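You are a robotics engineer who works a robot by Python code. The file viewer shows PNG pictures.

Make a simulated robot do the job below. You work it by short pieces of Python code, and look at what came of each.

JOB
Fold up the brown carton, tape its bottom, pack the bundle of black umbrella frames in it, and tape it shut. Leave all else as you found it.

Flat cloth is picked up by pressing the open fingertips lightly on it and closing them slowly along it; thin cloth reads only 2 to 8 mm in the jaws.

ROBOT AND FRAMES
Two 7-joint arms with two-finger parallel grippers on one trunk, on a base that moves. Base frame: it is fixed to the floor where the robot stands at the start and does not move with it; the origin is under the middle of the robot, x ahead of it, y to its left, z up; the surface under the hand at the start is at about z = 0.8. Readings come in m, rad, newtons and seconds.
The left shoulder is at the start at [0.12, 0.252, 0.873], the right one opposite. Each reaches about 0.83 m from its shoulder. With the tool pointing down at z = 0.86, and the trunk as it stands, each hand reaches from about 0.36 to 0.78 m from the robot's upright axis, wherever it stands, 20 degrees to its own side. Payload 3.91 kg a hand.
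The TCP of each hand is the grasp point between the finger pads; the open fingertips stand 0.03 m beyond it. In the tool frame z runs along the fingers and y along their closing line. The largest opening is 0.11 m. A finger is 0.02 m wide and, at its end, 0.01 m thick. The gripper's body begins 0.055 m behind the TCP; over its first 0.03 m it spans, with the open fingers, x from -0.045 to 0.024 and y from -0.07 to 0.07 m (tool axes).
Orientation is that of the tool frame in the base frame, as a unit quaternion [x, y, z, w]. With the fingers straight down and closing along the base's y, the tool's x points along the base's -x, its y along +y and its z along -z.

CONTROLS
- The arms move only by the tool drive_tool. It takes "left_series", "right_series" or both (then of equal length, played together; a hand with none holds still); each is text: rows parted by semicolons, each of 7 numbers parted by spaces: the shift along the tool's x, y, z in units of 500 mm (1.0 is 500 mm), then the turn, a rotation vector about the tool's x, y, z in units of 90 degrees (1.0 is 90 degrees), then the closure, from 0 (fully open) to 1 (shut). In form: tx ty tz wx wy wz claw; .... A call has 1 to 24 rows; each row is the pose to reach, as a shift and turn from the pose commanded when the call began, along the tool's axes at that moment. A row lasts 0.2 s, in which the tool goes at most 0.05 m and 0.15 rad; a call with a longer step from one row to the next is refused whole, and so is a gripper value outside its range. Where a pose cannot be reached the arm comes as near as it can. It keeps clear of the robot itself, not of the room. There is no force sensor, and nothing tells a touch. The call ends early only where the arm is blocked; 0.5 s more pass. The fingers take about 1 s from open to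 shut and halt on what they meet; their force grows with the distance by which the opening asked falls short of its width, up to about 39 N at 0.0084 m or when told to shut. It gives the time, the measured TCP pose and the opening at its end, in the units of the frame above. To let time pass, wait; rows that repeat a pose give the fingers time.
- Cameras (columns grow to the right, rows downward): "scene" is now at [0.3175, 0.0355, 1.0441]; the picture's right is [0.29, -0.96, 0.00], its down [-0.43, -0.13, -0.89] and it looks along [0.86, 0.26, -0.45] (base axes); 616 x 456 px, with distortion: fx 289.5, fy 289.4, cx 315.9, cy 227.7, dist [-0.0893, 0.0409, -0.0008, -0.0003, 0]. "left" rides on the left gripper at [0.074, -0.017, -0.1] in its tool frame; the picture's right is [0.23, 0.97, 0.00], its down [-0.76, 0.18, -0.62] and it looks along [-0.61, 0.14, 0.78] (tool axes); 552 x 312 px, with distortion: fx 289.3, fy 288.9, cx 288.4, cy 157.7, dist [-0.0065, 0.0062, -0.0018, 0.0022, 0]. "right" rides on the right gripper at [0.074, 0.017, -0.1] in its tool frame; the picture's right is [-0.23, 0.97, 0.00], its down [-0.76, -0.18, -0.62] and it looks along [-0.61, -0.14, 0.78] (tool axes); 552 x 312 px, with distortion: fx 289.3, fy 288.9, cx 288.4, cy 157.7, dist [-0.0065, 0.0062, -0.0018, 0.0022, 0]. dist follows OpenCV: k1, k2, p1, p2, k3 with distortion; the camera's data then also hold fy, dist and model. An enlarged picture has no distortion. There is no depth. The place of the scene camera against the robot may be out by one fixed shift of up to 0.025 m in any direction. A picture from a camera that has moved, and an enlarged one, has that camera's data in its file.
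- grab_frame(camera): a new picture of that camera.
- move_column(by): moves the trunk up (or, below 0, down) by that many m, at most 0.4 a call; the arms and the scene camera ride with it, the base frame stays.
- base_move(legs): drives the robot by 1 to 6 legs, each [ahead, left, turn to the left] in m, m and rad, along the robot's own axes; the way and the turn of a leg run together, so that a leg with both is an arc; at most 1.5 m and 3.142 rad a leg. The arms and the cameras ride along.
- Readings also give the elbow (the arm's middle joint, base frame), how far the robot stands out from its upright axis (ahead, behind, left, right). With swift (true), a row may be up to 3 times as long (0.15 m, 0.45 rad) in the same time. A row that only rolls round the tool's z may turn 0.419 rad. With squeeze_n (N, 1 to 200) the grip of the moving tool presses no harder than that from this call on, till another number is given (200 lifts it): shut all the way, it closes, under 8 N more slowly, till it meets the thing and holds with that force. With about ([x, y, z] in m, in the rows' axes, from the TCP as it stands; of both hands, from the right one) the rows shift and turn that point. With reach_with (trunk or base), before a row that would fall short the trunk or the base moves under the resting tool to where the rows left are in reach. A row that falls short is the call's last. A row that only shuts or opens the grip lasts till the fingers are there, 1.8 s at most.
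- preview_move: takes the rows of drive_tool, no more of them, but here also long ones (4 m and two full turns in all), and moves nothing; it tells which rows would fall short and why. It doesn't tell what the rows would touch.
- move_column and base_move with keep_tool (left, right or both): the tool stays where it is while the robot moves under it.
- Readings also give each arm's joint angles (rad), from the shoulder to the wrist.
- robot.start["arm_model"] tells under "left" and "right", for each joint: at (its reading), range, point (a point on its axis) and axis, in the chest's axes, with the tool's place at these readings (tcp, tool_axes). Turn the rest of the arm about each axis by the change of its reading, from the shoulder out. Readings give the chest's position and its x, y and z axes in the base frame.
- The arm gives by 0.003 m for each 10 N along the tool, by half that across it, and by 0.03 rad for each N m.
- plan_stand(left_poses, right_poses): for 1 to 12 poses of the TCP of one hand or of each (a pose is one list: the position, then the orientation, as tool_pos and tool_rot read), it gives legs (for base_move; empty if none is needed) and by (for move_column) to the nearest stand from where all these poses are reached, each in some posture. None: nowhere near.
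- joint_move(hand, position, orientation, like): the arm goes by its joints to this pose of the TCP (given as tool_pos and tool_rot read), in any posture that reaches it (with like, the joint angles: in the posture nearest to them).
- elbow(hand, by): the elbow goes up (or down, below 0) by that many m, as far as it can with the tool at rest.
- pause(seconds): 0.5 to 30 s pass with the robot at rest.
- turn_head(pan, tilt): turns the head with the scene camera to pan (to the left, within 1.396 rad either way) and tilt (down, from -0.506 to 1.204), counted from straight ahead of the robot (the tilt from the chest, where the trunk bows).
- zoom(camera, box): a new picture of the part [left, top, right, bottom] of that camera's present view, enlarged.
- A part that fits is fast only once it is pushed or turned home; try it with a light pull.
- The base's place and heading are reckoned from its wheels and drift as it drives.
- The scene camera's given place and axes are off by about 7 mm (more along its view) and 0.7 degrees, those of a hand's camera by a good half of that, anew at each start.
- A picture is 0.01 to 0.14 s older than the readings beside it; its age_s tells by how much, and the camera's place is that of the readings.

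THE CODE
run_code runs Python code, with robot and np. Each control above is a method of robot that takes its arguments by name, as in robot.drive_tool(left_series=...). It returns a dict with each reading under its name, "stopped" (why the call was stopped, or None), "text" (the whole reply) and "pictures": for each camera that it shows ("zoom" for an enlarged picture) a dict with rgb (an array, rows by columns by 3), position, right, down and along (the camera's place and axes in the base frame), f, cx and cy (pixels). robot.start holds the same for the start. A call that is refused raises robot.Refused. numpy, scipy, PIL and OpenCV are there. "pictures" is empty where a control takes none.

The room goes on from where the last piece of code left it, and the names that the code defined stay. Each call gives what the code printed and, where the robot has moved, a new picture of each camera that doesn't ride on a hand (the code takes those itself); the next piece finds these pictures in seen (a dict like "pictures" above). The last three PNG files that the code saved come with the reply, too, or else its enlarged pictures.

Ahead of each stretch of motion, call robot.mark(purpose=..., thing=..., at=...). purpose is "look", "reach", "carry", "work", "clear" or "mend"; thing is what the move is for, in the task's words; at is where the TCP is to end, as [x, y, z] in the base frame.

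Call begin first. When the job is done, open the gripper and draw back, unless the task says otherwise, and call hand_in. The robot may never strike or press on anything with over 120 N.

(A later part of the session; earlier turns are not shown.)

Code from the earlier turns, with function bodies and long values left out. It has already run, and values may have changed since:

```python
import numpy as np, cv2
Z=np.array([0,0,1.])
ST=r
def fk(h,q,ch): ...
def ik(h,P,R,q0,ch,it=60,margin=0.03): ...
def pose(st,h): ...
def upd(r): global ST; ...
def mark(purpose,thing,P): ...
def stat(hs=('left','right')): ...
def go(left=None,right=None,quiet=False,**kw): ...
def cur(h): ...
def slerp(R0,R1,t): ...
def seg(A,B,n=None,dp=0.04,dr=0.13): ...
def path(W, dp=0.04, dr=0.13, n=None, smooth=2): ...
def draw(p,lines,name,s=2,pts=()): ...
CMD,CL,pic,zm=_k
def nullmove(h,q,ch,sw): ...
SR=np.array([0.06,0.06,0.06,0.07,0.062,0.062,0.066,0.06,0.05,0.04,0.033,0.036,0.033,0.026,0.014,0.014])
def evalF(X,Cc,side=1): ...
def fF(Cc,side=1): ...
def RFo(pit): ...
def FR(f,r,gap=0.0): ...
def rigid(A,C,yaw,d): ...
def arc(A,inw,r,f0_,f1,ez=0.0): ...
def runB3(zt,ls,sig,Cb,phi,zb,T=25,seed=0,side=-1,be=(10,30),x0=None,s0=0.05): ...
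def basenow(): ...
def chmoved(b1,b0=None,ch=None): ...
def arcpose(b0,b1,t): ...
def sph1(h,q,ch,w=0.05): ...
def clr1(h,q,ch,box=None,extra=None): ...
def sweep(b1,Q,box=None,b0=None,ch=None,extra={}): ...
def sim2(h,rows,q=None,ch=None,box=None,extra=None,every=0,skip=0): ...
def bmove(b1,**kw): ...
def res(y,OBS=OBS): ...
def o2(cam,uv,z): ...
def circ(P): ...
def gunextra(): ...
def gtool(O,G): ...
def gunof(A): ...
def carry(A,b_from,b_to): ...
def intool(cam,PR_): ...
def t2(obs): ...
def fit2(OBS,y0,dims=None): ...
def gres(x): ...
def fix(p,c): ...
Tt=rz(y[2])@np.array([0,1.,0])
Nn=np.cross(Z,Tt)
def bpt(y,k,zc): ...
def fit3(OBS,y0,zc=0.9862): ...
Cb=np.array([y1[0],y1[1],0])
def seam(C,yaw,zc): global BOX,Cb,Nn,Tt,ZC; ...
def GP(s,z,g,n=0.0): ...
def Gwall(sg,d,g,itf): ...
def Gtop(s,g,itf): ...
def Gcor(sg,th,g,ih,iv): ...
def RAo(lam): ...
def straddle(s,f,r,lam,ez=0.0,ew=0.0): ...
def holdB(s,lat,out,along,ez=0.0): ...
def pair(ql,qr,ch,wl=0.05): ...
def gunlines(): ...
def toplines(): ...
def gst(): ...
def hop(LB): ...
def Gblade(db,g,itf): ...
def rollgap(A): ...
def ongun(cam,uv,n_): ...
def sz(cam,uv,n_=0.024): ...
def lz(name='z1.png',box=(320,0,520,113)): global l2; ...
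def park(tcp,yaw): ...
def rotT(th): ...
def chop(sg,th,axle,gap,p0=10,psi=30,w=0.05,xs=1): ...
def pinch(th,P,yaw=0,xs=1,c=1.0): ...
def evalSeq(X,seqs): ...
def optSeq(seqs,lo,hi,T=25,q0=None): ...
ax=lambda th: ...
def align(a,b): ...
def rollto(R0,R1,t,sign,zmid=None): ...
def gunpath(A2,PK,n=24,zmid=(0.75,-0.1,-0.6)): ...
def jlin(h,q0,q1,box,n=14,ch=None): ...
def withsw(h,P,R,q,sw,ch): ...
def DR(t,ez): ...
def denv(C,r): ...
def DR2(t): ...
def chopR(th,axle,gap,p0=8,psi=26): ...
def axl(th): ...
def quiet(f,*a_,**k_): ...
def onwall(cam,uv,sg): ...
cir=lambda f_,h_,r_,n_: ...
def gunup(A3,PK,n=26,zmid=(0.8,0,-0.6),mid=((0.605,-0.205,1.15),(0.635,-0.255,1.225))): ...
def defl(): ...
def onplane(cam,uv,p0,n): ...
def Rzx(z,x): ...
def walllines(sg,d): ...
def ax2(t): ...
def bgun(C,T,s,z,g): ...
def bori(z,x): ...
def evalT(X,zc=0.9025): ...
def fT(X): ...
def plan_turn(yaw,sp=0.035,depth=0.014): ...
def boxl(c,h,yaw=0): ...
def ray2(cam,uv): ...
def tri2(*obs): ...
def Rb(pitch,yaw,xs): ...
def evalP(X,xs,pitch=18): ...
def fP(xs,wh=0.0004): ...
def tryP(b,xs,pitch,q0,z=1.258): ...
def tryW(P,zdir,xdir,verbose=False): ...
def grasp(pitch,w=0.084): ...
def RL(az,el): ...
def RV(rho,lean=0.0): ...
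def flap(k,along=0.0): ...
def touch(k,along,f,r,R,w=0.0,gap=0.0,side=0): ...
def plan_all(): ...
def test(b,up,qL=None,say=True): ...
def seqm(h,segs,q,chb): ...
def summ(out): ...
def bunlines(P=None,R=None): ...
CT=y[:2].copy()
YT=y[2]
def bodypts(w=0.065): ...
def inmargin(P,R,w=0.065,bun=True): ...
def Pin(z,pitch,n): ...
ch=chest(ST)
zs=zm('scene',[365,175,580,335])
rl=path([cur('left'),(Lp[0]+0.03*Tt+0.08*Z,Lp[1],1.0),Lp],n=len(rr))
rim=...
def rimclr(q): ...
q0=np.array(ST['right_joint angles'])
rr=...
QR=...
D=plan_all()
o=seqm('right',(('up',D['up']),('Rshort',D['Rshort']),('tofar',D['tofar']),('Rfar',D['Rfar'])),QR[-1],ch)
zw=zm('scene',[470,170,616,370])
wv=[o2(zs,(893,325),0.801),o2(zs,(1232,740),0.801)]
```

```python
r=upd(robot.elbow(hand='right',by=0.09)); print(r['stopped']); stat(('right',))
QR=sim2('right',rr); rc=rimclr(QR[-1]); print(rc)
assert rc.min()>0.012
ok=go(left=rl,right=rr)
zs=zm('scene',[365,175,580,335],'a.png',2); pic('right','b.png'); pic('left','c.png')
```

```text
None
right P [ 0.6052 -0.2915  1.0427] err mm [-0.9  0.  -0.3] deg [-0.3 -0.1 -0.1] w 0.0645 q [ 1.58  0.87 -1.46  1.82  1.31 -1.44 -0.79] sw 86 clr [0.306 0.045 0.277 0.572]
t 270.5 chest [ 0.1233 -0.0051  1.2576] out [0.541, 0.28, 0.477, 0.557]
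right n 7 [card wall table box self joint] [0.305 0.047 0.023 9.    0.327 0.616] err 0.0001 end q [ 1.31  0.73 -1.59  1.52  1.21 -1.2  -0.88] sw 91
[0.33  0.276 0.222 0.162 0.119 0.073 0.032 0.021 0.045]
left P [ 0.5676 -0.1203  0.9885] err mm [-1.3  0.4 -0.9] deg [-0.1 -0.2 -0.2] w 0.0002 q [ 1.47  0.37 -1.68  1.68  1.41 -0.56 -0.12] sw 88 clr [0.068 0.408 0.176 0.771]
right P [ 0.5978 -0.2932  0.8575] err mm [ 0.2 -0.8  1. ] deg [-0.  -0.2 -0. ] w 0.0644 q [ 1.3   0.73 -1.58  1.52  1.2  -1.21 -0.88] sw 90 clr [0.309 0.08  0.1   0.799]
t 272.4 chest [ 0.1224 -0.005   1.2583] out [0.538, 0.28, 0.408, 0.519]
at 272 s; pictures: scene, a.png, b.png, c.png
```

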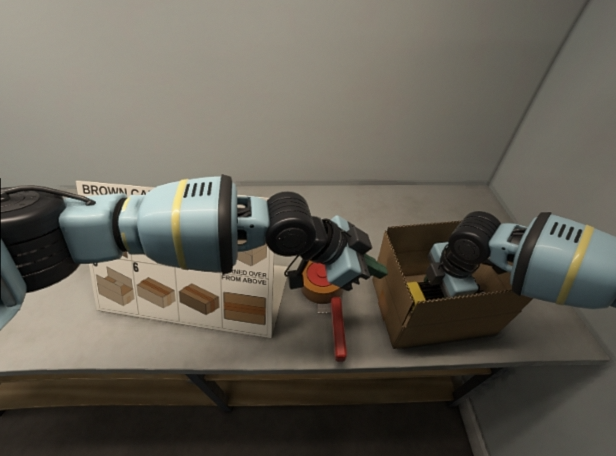

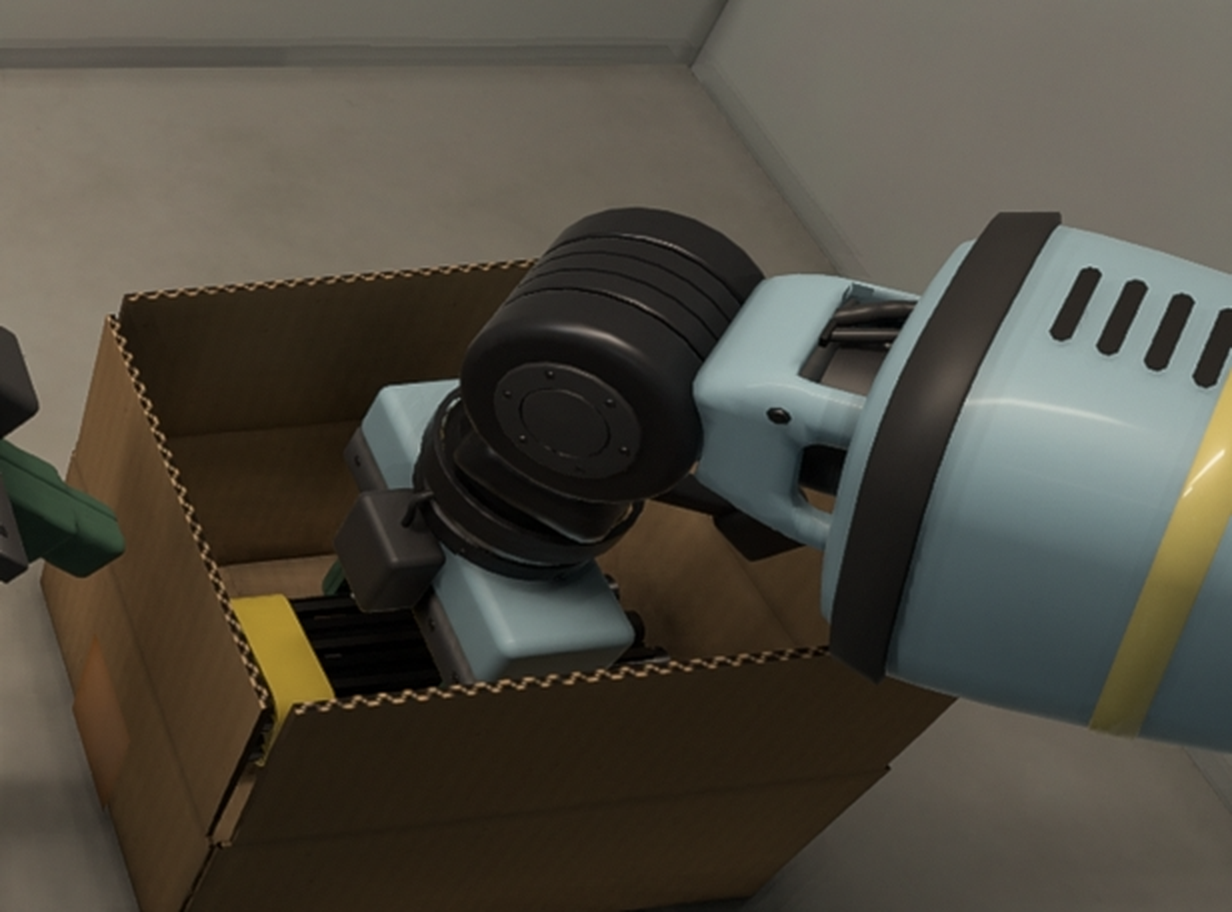

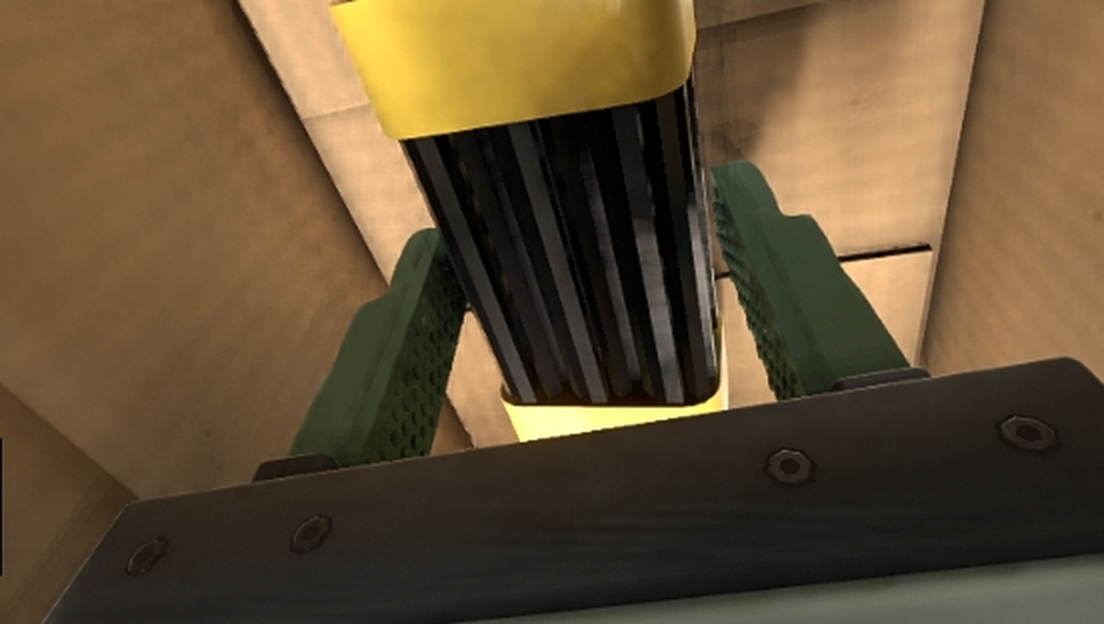

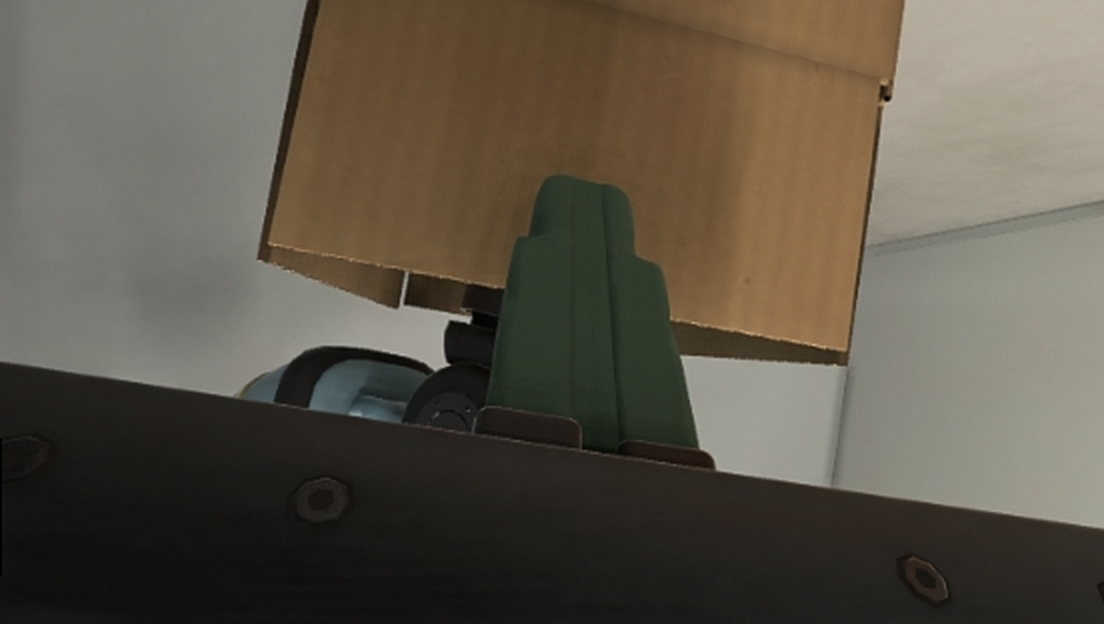

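```python
A=cur('right'); Ao=(A[0]-0.0015*Z,A[1],0.22); sd=1 if RV(0)[:,1]@Tt<0 else -1
Rs=touch('R',-0.033,0,0.068,RV(4),0.11,0.006,sd)
W=[Ao,(Ao[0]+0.115*Z,A[1],0.22),(np.array([*(Cb-Nn*0.015-Tt*0.02)[:2],1.04]),slerp(A[1],Rs[1],0.45),0.05),(Rs[0]+0.042*Z-0.006*Tt,slerp(A[1],Rs[1],0.97),0.0),Rs]
rr=[(Ao[0],Ao[1],1.0),Ao]+path(W,smooth=1,dr=0.145)
for r in rr: print(np.round(r[0],3),round(r[2],2),inmargin(r[0],r[1],min(0.11*(1-r[2]),0.11),False))
QR=sim2('right',rr); print([pair(np.array(ST['left_joint angles']),q,ch,0.0)[0] for q in QR][::3])
```

```text
[ 0.598 -0.292  0.855] 1.0 [0.0122 0.0121 0.0742 0.0228 0.8236]
[ 0.598 -0.292  0.855] 0.22 [0.0122 0.0121 0.0742 0.0228 0.8199]
[ 0.598 -0.292  0.894] 0.22 [0.0136 0.0121 0.0772 0.0228 0.8586]
[ 0.598 -0.292  0.932] 0.22 [0.0175 0.0121 0.0772 0.0948 0.8973]
[ 0.599 -0.295  0.97 ] 0.19 [0.0339 0.0114 0.1085 0.0994 0.9343]
[ 0.601 -0.298  0.995] 0.16 [0.0337 0.0083 0.1035 0.0871 0.9593]
[ 0.603 -0.302  1.008] 0.13 [0.0349 0.0066 0.0985 0.0747 0.9732]
[ 0.604 -0.305  1.022] 0.09 [0.0375 0.1215 0.0936 0.1301 0.9873]
[ 0.607 -0.312  1.029] 0.07 [0.0428 0.1262 0.1089 0.1321 0.9943]
[ 0.61  -0.319  1.036] 0.05 None
[ 0.613 -0.327  1.041] 0.04 None
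[ 0.617 -0.337  1.041] 0.03 None
[ 0.621 -0.347  1.041] 0.02 None
[ 0.624 -0.357  1.039] 0.01 None
[ 0.628 -0.366  1.033] 0.0 None
[ 0.628 -0.363  1.   ] 0.0 [ 0.1075  0.0415  0.123  -0.026   0.9693]
right n 16 [card wall table box self joint] [0.306 0.046 0.021 9.    0.337 0.443] err 0.0002 end q [ 1.47  0.84 -1.39  1.51  1.37 -1.49  0.48] sw 84
[np.float64(0.105), np.float64(0.105), np.float64(0.138), np.float64(0.159), np.float64(0.184), np.float64(0.178)]
at 272 s; pictures: none, as the robot has not moved
```

```python
W=[Ao,(Ao[0]+0.115*Z,A[1],0.22),(np.array([*(Cb-Nn*0.006-Tt*0.02)[:2],1.045]),slerp(A[1],Rs[1],0.45),0.05),(Rs[0]+0.042*Z-0.009*Tt,Rs[1],0.0)]
rr=[(Ao[0],Ao[1],1.0),Ao]+path(W,smooth=1,dr=0.145)+[(Rs[0]+0.016*Z-0.005*Tt,Rs[1],0.0),Rs]
print(min(m[:2].min() for m in [inmargin(r[0],r[1],min(0.11*(1-r[2]),0.11),False) for r in rr] if m is not None))
mark('clear','bundle of black umbrella frames',Rs[0])
ok=go(right=rr)
zs=zm('scene',[365,175,580,335],'a.png',2); pic('right','b.png')
```

```text
0.0114
right P [ 0.6278 -0.3624  1.0015] err mm [0.1 0.1 1.6] deg [-0.2  0.   0.1] w 0.1074 q [ 1.47  0.85 -1.39  1.51  1.37 -1.49  0.48] sw 84 clr [0.338 0.05  0.249 0.513]
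t 276.5 chest [ 0.1225 -0.0048  1.258 ] out [0.563, 0.28, 0.408, 0.554]
at 276 s; pictures: scene, a.png, b.png
```

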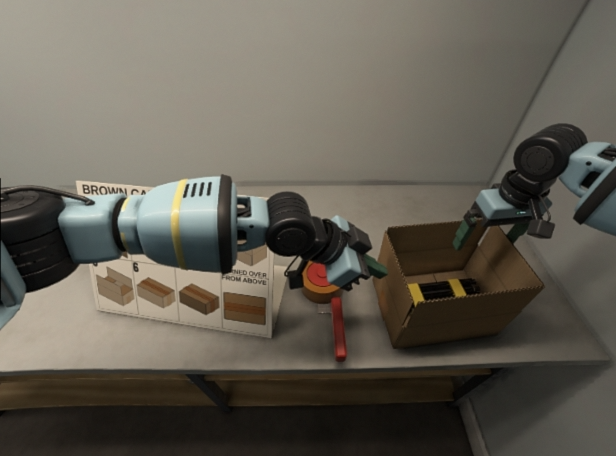

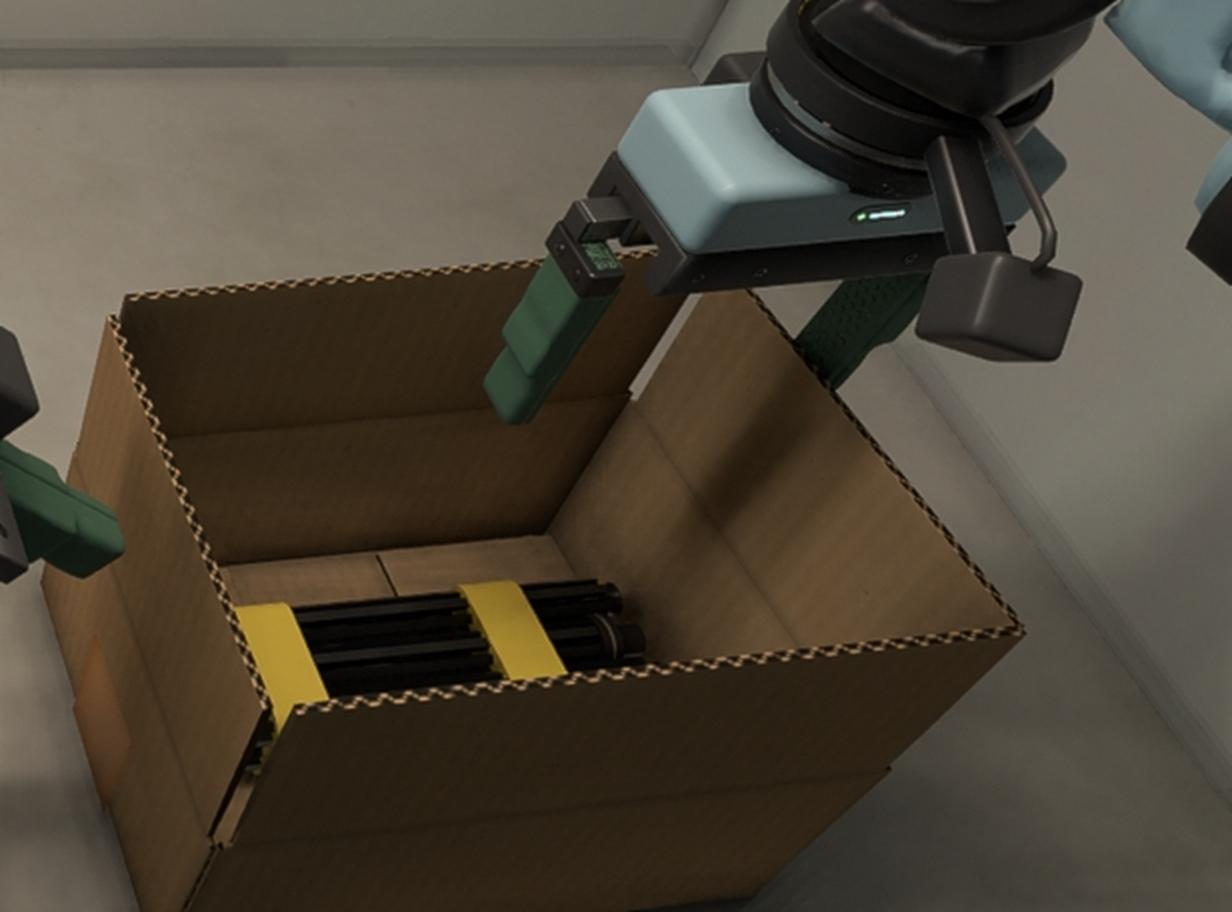

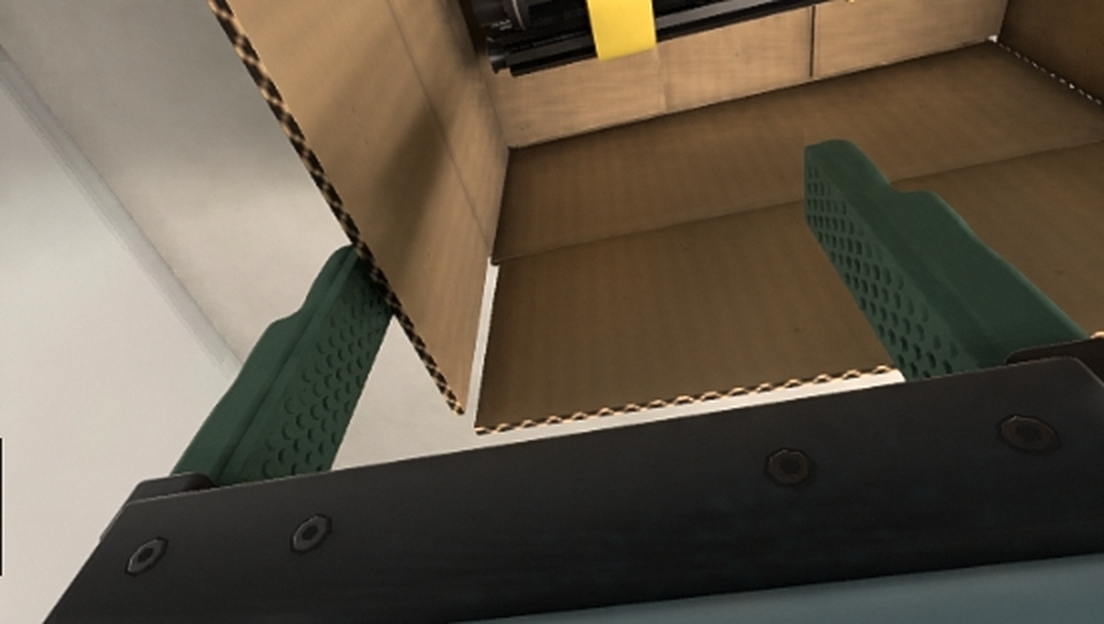

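```python
FS=[(0,0),(10,2),(22,6),(34,12),(46,20),(58,30),(69,42),(78,54),(85,66),(89,77),(91,86),(92,92)]
def Lsh(f): return touch('L',0.008,f,np.interp(f,[0,40,90],[0.074,0.07,0.058]),RL(0,42))
def Rsh(f): return touch('R',-0.033,f,np.interp(f,[0,90],[0.068,0.0675]),RV(4),0.1074,0,sd)[:2]+(0.0,)
for fl,fr in FS:
    P,R,_=Rsh(fr); K=np.array([P+R@np.array([0,-sd*y_,0.03]) for y_ in (0.0537,0.0637)]); H,inw=flap('L'); a=np.radians(fl-8); d=np.sin(a)*inw+np.cos(a)*Z; o=-np.cos(a)*inw+np.sin(a)*Z
    print(fl,fr,'free finger: r',np.round((K-H)@d,3),'above',np.round((K-H)@o,3),end=' ')
    print('pair',pair(ik('left',*Lsh(fl)[:2],np.array(ST['left_joint angles']),ch)[0],ik('right',P,R,np.array(ST['right_joint angles']),ch)[0],ch,0.0)[0])
mark('work','brown carton',Rsh(92)[0])
ok=go(left=[Lsh(f[0]) for f in FS[:6]],right=[Rsh(f[1]) for f in FS[:6]])
zs=zm('scene',[365,175,580,335],'a.png',2); pic('right','b.png'); pic('left','c.png')
```

```text
0 0 free finger: r [0.048 0.05 ] above [-0.146 -0.136] pair 0.157
10 2 free finger: r [0.073 0.072] above [-0.133 -0.123] pair 0.146
22 6 free finger: r [0.097 0.095] above [-0.111 -0.101] pair 0.135
34 12 free finger: r [0.114 0.11 ] above [-0.082 -0.073] pair 0.12
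46 20 free finger: r [0.122 0.115] above [-0.051 -0.043] pair 0.093
58 30 free finger: r [0.118 0.111] above [-0.021 -0.015] pair 0.076
69 42 free finger: r [0.106 0.097] above [0.    0.005] pair 0.063
78 54 free finger: r [0.092 0.083] above [0.011 0.014] pair 0.053
85 66 free finger: r [0.08 0.07] above [0.012 0.014] pair 0.045
89 77 free finger: r [0.072 0.062] above [0.006 0.008] pair 0.038
91 86 free finger: r [0.067 0.057] above [-0.001  0.   ] pair 0.031
92 92 free finger: r [0.064 0.054] above [-0.007 -0.006] pair 0.027
left P [ 0.5732 -0.2064  0.9659] err mm [-1.1  2.5  1.1] deg [-0.  -0.2 -0.2] w 0.0002 q [ 1.43  0.1  -1.68  1.39  1.41 -0.56 -0.14] sw 86 clr [0.068 0.402 0.153 0.504]
right P [ 0.6242 -0.3252  0.9923] err mm [ 0.1 -1.   0.6] deg [-0.5 -0.2  0.2] w 0.1082 q [ 1.47  0.8  -1.42  1.56  1.35 -1.48  0.58] sw 85 clr [0.301 0.062 0.239 0.523]
t 278.1 chest [ 0.1223 -0.0035  1.2577] out [0.556, 0.28, 0.321, 0.542]
at 278 s; pictures: scene, a.png, b.png, c.png
```

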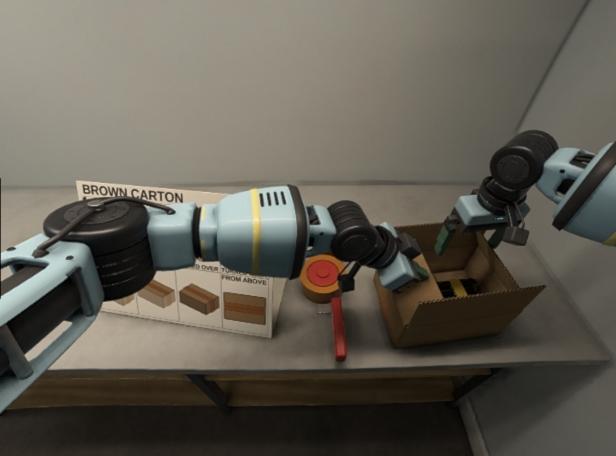

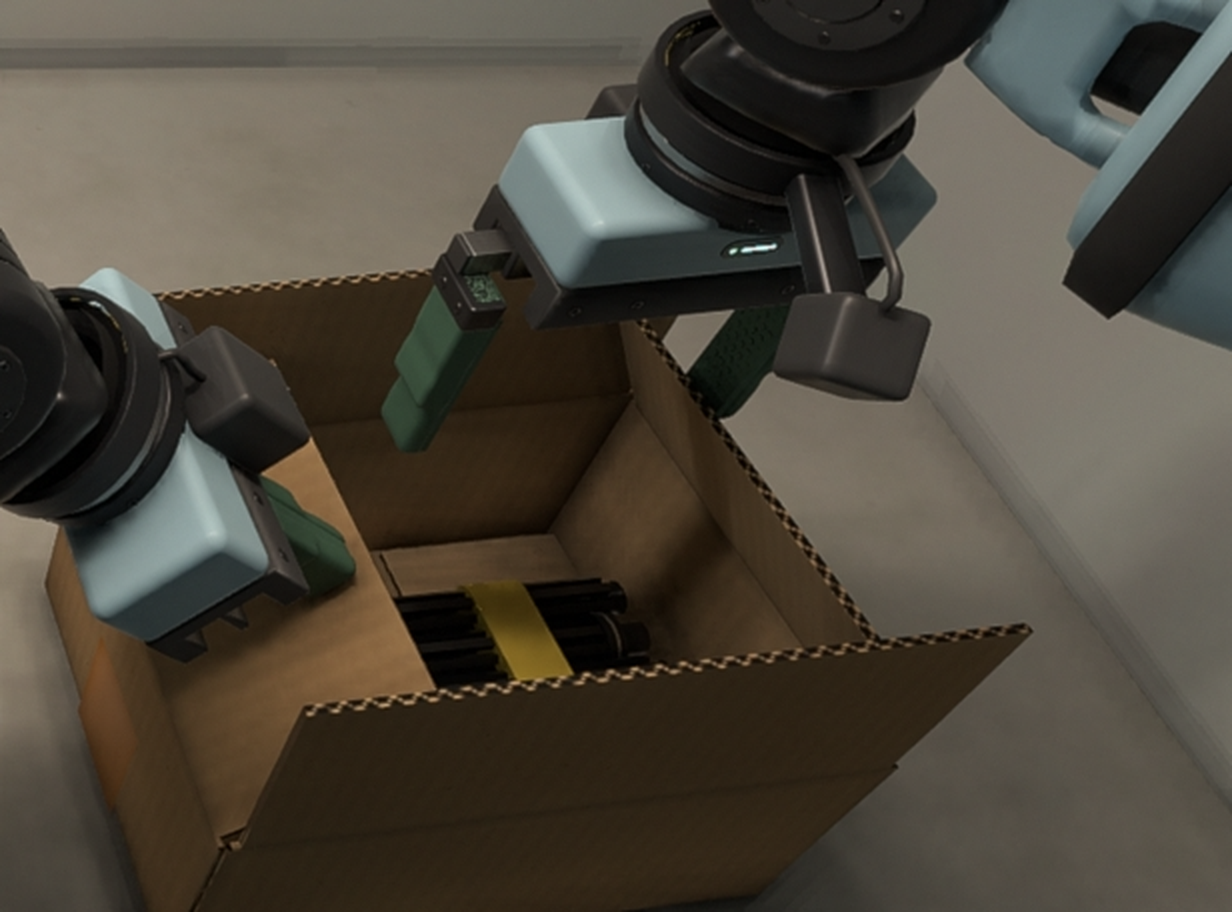

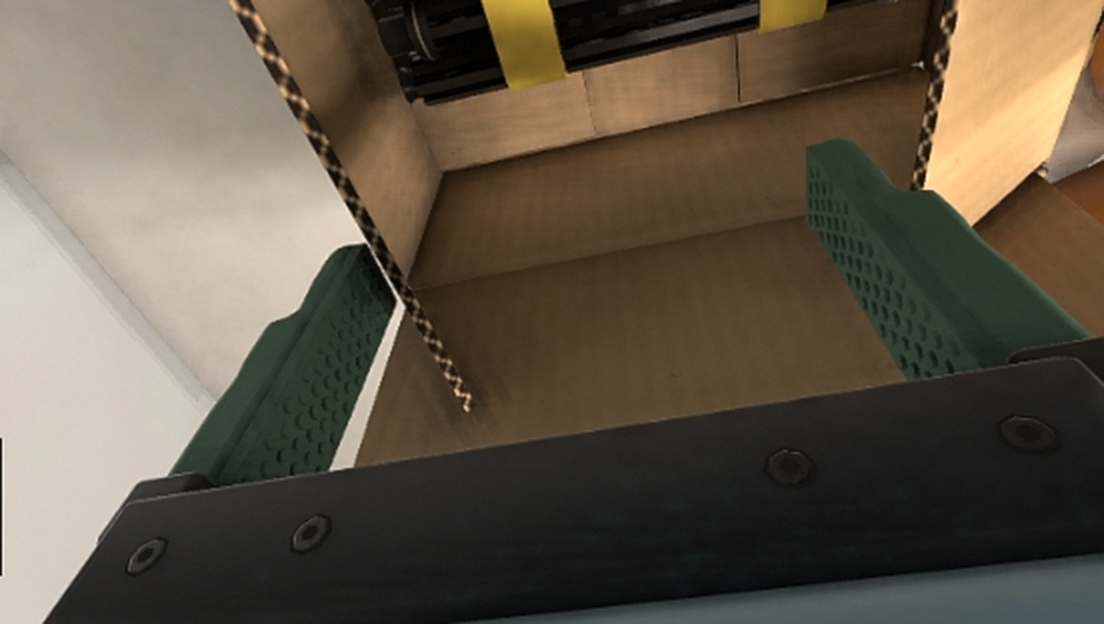

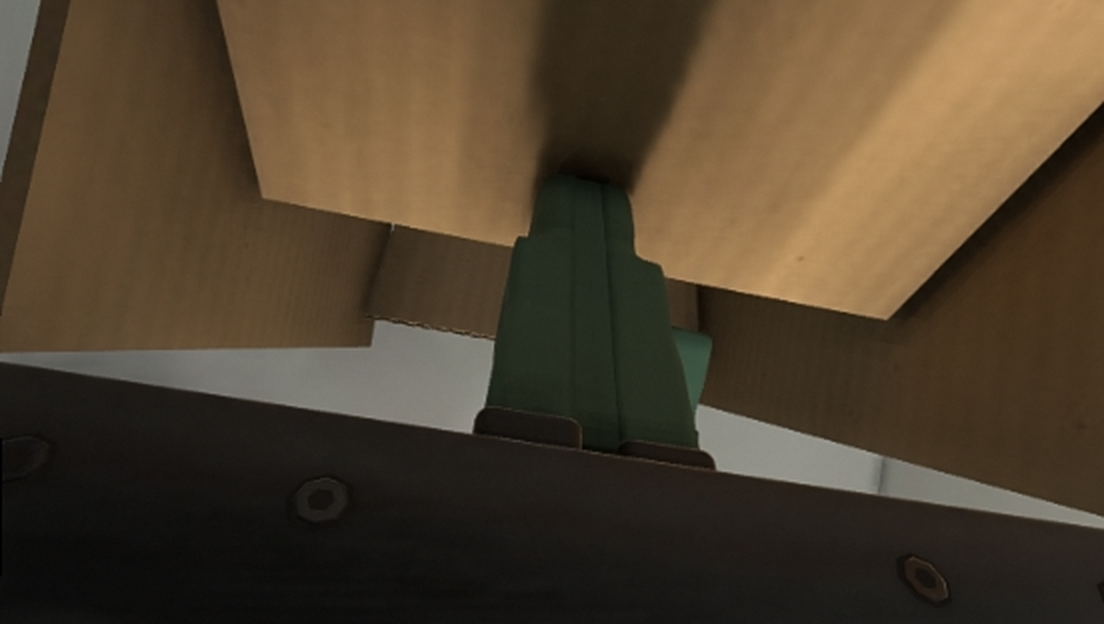

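```python
ok=go(left=[Lsh(f[0]) for f in FS[6:]],right=[Rsh(f[1]) for f in FS[6:]])
zs=zm('scene',[365,175,580,335]); y0=[CT[0],CT[1],YT,0,0,0]; pts=[bpt(y0,k,0.9055) for k in ('Nt+','Nt-','Ft-','Ft+','Nc+','Nc-','Fc-')]
draw(zs,[],'a.png',2,pts=pts); pic('right','b.png')
```

```text
left P [ 0.5746 -0.2119  0.9294] err mm [0.1 0.2 1.2] deg [-0.2 -0.3 -0.2] w 0.0002 q [ 1.35  0.07 -1.68  1.3   1.42 -0.51 -0.23] sw 84 clr [0.06  0.401 0.117 0.473]
right P [ 0.6213 -0.2846  0.9342] err mm [ 1.  -0.6  2.4] deg [-0.5 -0.1  0.1] w 0.1079 q [ 1.38  0.7  -1.46  1.53  1.26 -1.4   0.66] sw 85 clr [0.262 0.086 0.18  0.604]
t 279.9 chest [ 0.1218 -0.0037  1.2577] out [0.549, 0.28, 0.316, 0.517]
at 280 s; pictures: scene, a.png, b.png
```

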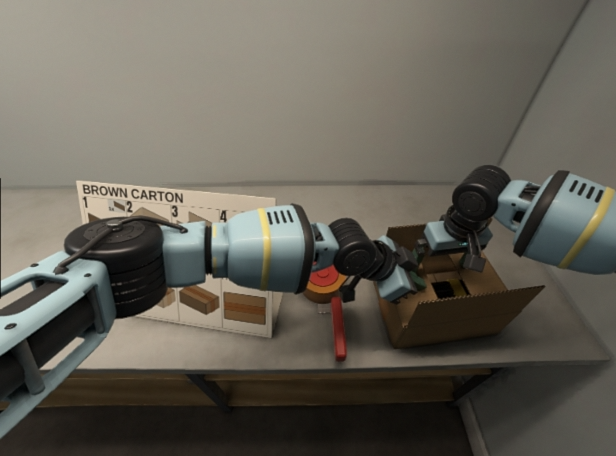

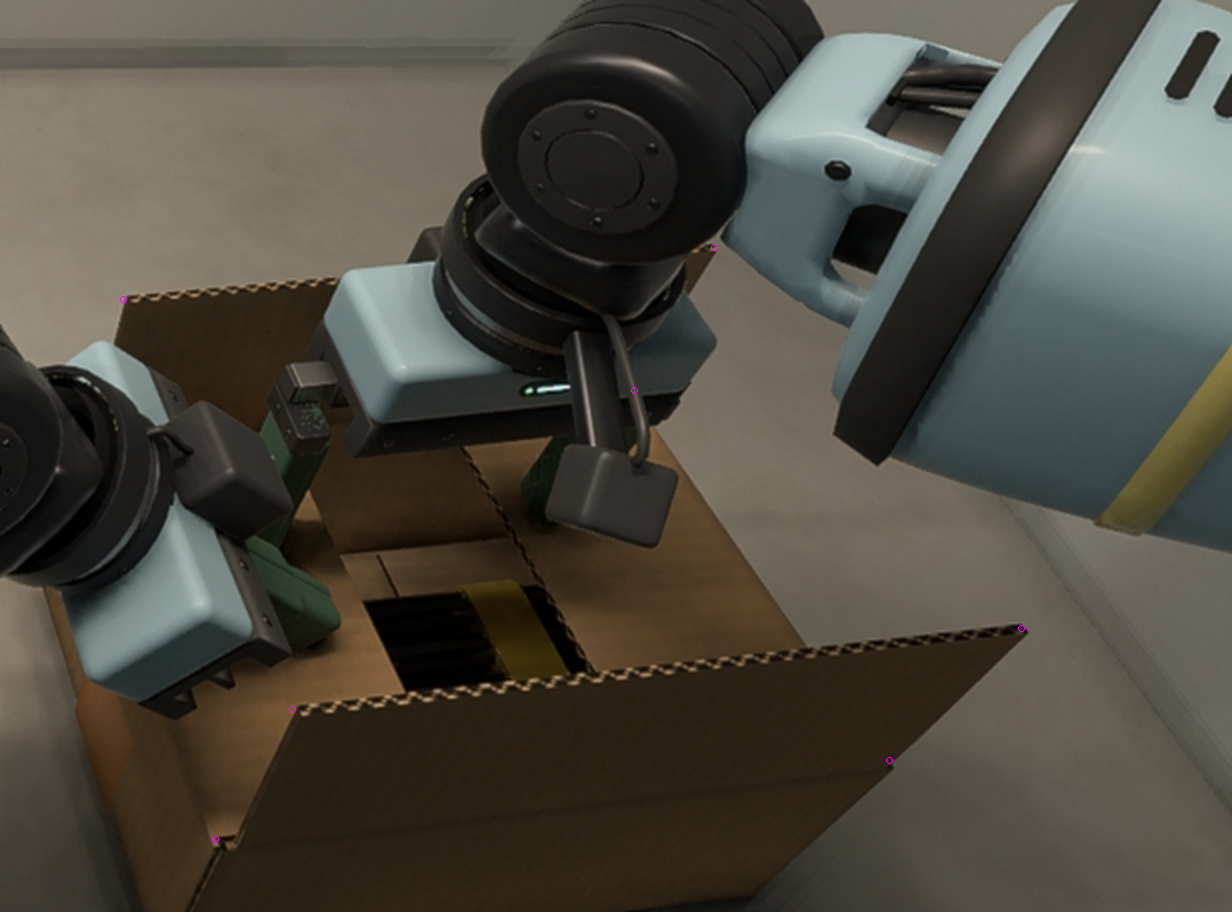

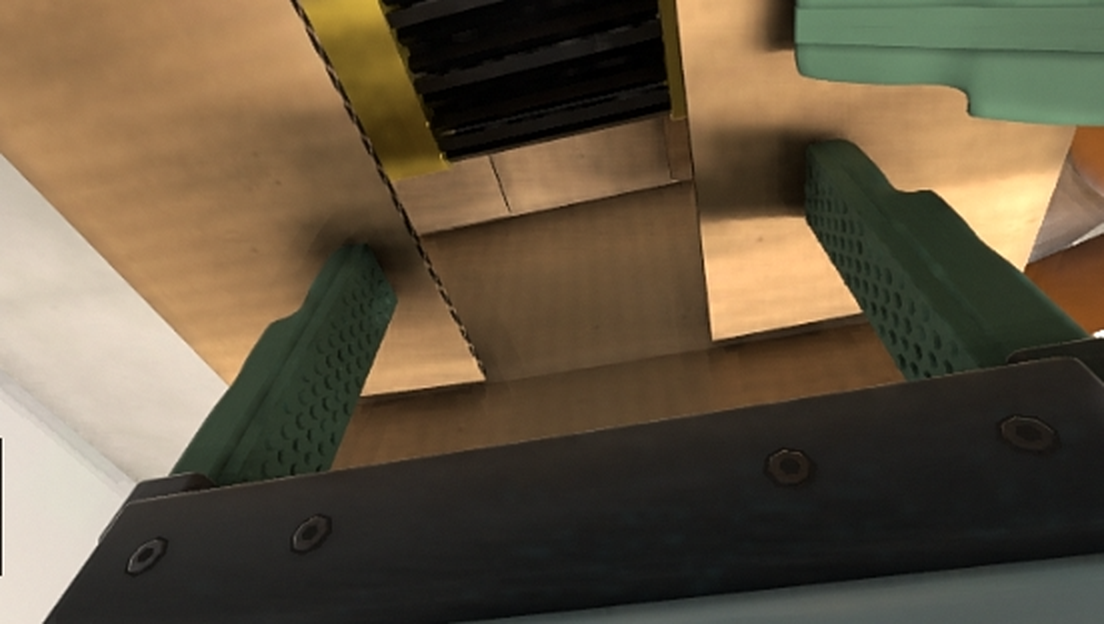

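```python
Cn=Cb-0.0012*Tt; seam(Cn[:2],YT,0.9042)
def platedist(X,k,f):
    H,inw=flap(k); a=np.radians(f); d=np.sin(a)*inw+np.cos(a)*Z; o=-np.cos(a)*inw+np.sin(a)*Z; e=np.cross(inw,Z); hw=0.1175 if k in 'NF' else 0.08
    v=X-H; r=v@d; return np.sqrt((r-np.clip(r,0,0.085))**2+np.maximum(np.abs(v@e)-hw,0)**2+(v@o)**2).min()
def handpts(h,P,R,w):
    p=[(x,y_,z) for x in (-0.024,0,0.024) for y_ in np.linspace(-0.07,0.07,8) for z in np.linspace(-0.055,-0.115,4)]+[(-0.045,y_,z) for y_ in (-0.025,0.025) for z in (-0.055,-0.11)]
    p+=[(0.074+dx,(0.017 if h=='right' else -0.017)+dy,-0.1+dz_) for dx in (-0.02,0.022) for dy in (-0.02,0.02) for dz_ in (-0.035,0.005)]
    p+=[(x,s*(w/2+t),z) for x in (-0.01,0.01) for s in (-1,1) for z in np.linspace(0.03,-0.05,9) for t in (0,0.01 if z>0.012 else 0.016)]
    return P+np.array(p)@R.T
def Lnr(f,gap=0.0): return touch('N',0.045,f,np.interp(f,[0,30,90],[0.074,0.064,0.05]),RL(56,np.interp(f,[0,90],[25,30])),gap=gap)
A=cur('left')
def tipto(s,n,z,R): return (Cb+Tt*s+Nn*n+Z*z-0.03*R[:,2],R,1.0)
W=[A,tipto(0.095,0.008,ZC+0.04,RL(3,41)),tipto(0.145,0.06,ZC+0.095,RL(25,34)),tipto(0.115,0.135,ZC+0.095,RL(48,27)),Lnr(0,0.025),Lnr(0,0.003)]
rl=path(W,dr=0.14); qr=np.array(ST['right_joint angles'])
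QL=sim2('left',rl+[Lnr(f) for f in (15,30,45,60,75,90)],every=3)
fine=[x for a,b in zip([A]+rl[:-1],rl) for x in seg(a,b,3)]
print('near flap',np.round([platedist(handpts('left',r[0],r[1],0),'N',0) for r in fine],3)); print('far flap',min(platedist(handpts('left',r[0],r[1],0),'F',0) for r in fine))
print('pair',[pair(q,qr,ch,0.0)[0] for q in QL])
XR=handpts('right',*pose(ST,'right'),0.108); print('right vs near flap',np.round([platedist(XR,'N',f) for f in range(0,91,10)],3))
```

```text
0 [ 1.41  0.17 -1.7   1.46  1.29 -0.51 -0.01] sw 86 [0.069 0.415 0.126 9.    0.234 0.567] e 0.0000
3 [ 1.23  0.33 -1.52  1.99  0.44 -0.91  0.83] sw 71 [0.146 0.459 0.181 9.    0.158 0.522] e 0.0000
6 [ 0.99  0.09 -1.55  2.09 -0.1  -1.44  1.15] sw 55 [0.151 0.434 0.164 9.    0.048 0.425] e 0.0001
9 [ 0.92 -0.19 -1.58  1.67 -0.31 -1.46  1.3 ] sw 50 [0.165 0.347 0.16  9.    0.064 0.216] e 0.0000
12 [ 0.97 -0.15 -1.51  1.57 -0.21 -1.33  1.27] sw 52 [0.158 0.352 0.136 9.    0.1   0.252] e 0.0000
15 [ 0.94 -0.15 -1.53  1.46 -0.2  -1.23  1.3 ] sw 52 [0.16  0.352 0.098 9.    0.113 0.254] e 0.0000
left n 16 [card wall table box self joint] [0.069 0.347 0.098 9.    0.035 0.216] err 0.0001 end q [ 0.94 -0.15 -1.53  1.46 -0.2  -1.23  1.3 ] sw 52
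near flap [0.007 0.012 0.022 0.031 0.041 0.046 0.041 0.036 0.033 0.03  0.029 0.026
 0.022 0.018 0.017 0.017 0.019 0.021 0.022 0.023 0.027 0.029 0.031 0.034
 0.032 0.03  0.028 0.02  0.012 0.004]
far flap 0.02529070181067151
pair [np.float64(0.051), np.float64(0.057), np.float64(0.071), np.float64(0.087), np.float64(0.089), np.float64(0.09), np.float64(0.09), np.float64(0.083), np.float64(0.068), np.float64(0.049), np.float64(0.042), np.float64(0.034), np.float64(0.04), np.float64(0.041), np.float64(0.043), np.float64(0.047)]
right vs near flap [0.036 0.034 0.04  0.048 0.039 0.037 0.033 0.028 0.025 0.025]
at 280 s; pictures: none, as the robot has not moved
```

```python
mark('work','brown carton',Lnr(90)[0])
ok=go(left=rl+[Lnr(f) for f in (9,20,32,45)])
stat(('right',))
zs=zm('scene',[365,175,580,335]); y0=[Cb[0],Cb[1],YT,0,45,0]; pts=[bpt(y0,k,ZC) for k in ('Nt+','Nt-','Ft-','Ft+','Nc+','Nc-','Fc-')]
draw(zs,[],'a.png',2,pts=pts); pic('right','b.png')
```

```text
left P [ 0.5126 -0.2381  0.9733] err mm [-4.4  1.1  3.3] deg [-0.4 -0.2  0.1] w 0.0002 q [ 0.93 -0.15 -1.49  1.59 -0.24 -1.34  1.25] sw 49 clr [0.155 0.351 0.136 0.253]
t 283.0 chest [ 0.1226 -0.0036  1.2572] out [0.55, 0.28, 0.315, 0.516]
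right P [ 0.6219 -0.2836  0.9341] err mm [1.5 0.4 2.3] deg [-0.1 -0.4 -0. ] w 0.1076 q [ 1.37  0.71 -1.45  1.53  1.27 -1.4   0.66] sw 85 clr [0.263 0.085 0.181 0.611]
t 283.0 chest [ 0.1226 -0.0036  1.2572] out [0.55, 0.28, 0.315, 0.516]
at 283 s; pictures: scene, a.png, b.png
```

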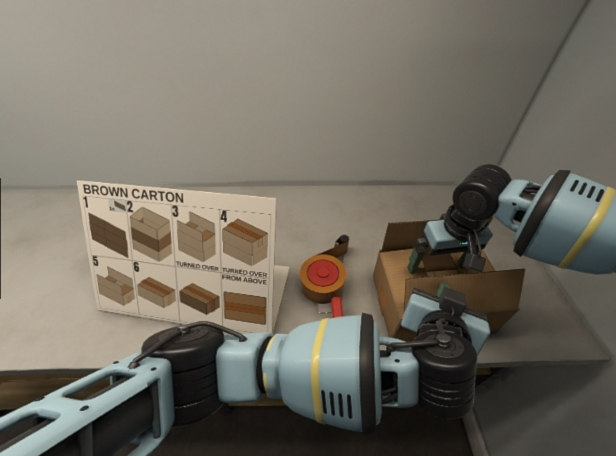

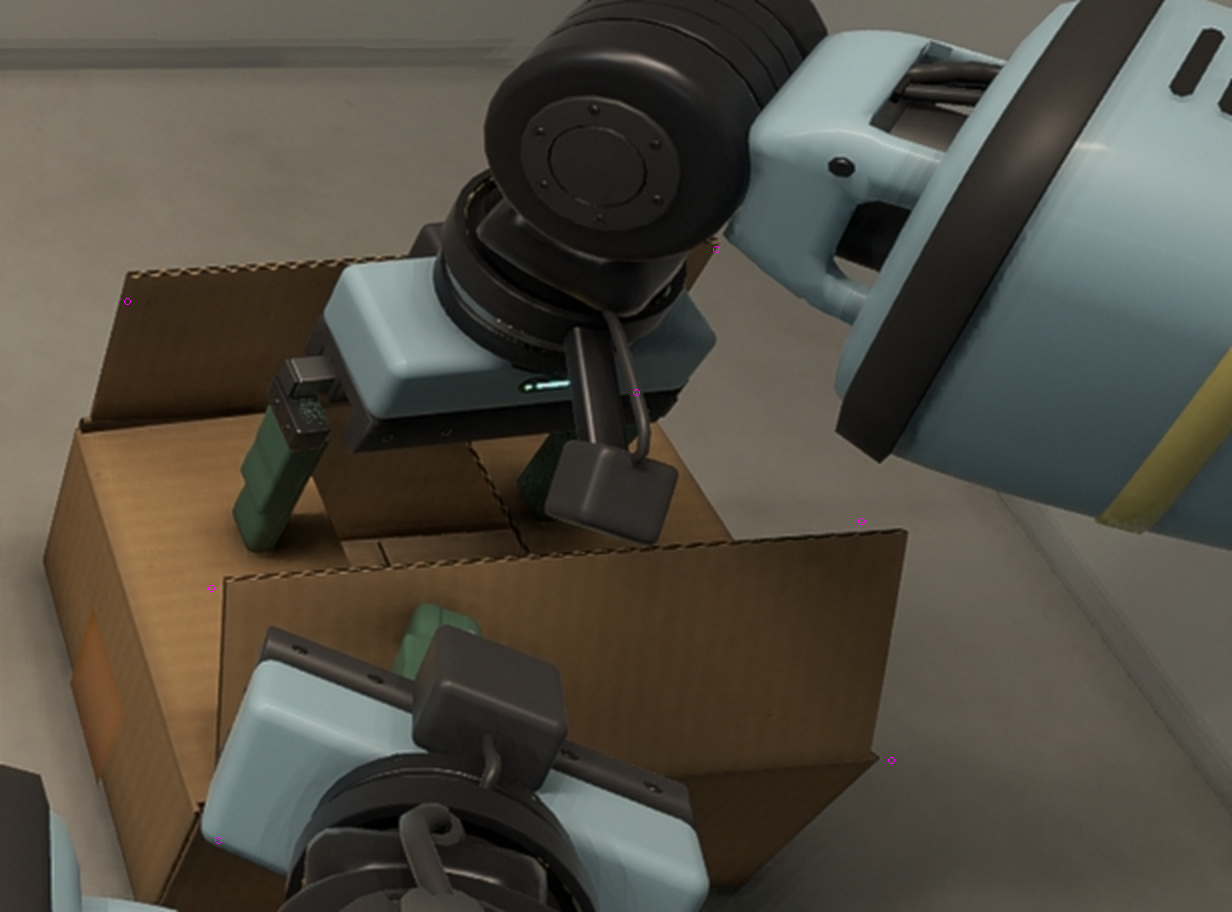

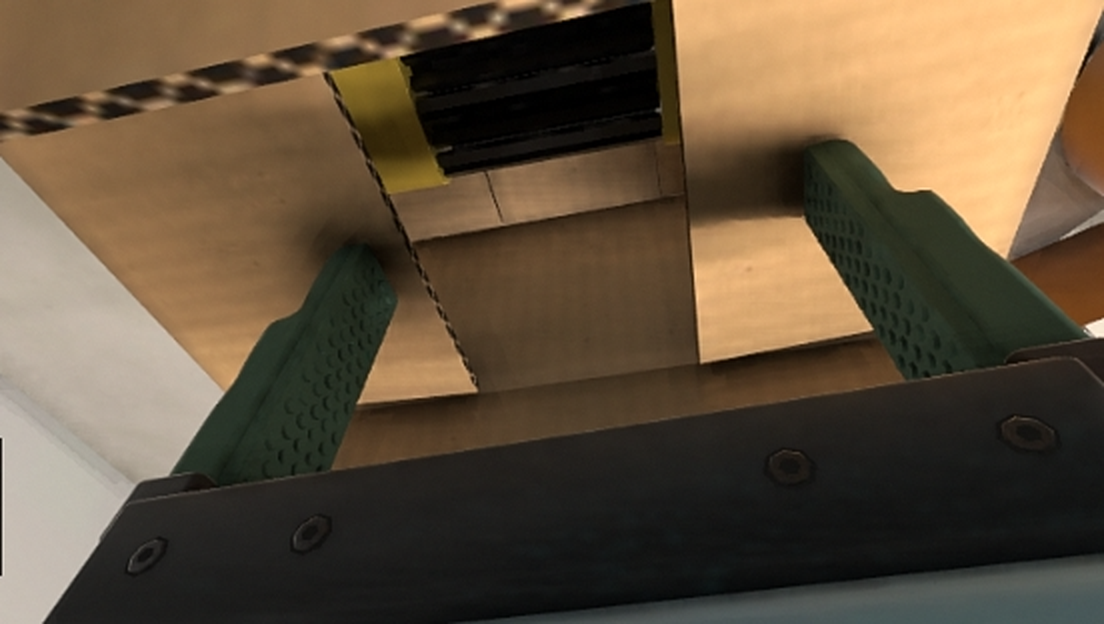

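```python
y=fit3([(zs,'Ft+',(129,273)),(zs,'Ft-',(717,240)),(zs,'Nt+',(224,579)),(zs,'Nt-',(906,532)),(zs,'Nc-',(877,757)),(zs,'Nc+',(201,803)),(zs,'Fc+',(82,420))],[Cb[0],Cb[1],YT,0,35,0],0.9045)
seam(y[:2],y[2],0.9042); YT=y[2]; CT=y[:2].copy()
P,R=pose(ST,'left'); tip=P+0.03*R[:,2]; H,inw=flap('N'); v=tip-H; print('tip: inward %.4f up %.4f along %.4f'%(v@inw,v[2],v@Tt))
P,R=pose(ST,'right'); v=P+0.03*R[:,2]-Cb; print('right tips n %.4f s %.4f'%(v@Nn,v@Tt))
for f in (40,48,58,70,80,90): print(f,np.round(Lnr(f)[0],4))
print(cur('left')[0])
```

```text
[ 0.5976 -0.2925  2.9885 -1.4982 30.1372  0.0001] rms 0.6
tip: inward 0.0267 up 0.0554 along 0.0447
right tips n -0.0270 s 0.0076
40 [ 0.5234 -0.2364  0.9742]
48 [ 0.5286 -0.2361  0.9674]
58 [ 0.5336 -0.236   0.9583]
70 [ 0.5376 -0.2358  0.9472]
80 [ 0.5397 -0.2358  0.9379]
90 [ 0.5408 -0.2358  0.9285]
[ 0.517  -0.2392  0.97  ]
at 283 s; pictures: none, as the robot has not moved
```

```python
def Lnr(f,gap=0.0): return touch('N',0.045,f,np.interp(f,[35,90],[0.060,0.052]),RL(58,np.interp(f,[0,90],[25,30])),gap=gap)
rl=[Lnr(f) for f in (42,51,61,71,81,89,92)]
ok=go(left=rl); stat(('right',))
zs=zm('scene',[365,175,580,335]); y0=[Cb[0],Cb[1],YT,0,90,0]; pts=[bpt(y0,k,ZC) for k in ('Nt+','Nt-','Ft-','Ft+','Nc+','Nc-','Fc-','Fc+')]
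draw(zs,[],'a.png',2,pts=pts); pic('right','b.png')
```

```text
left P [ 0.5422 -0.2368  0.9319] err mm [-0.6 -0.3  5.1] deg [-0.4 -0.4  0.2] w 0.0002 q [ 0.93 -0.14 -1.49  1.45 -0.22 -1.2   1.27] sw 51 clr [0.152 0.351 0.095 0.261]
t 284.9 chest [ 0.1239 -0.0042  1.2595] out [0.549, 0.28, 0.314, 0.517]
right P [ 0.6204 -0.2837  0.9326] err mm [0.  0.3 0.8] deg [-0.2  0.1  0.1] w 0.1076 q [ 1.37  0.71 -1.45  1.53  1.27 -1.4   0.66] sw 85 clr [0.264 0.084 0.182 0.609]
t 284.9 chest [ 0.1239 -0.0042  1.2595] out [0.549, 0.28, 0.314, 0.517]
at 285 s; pictures: scene, a.png, b.png
```

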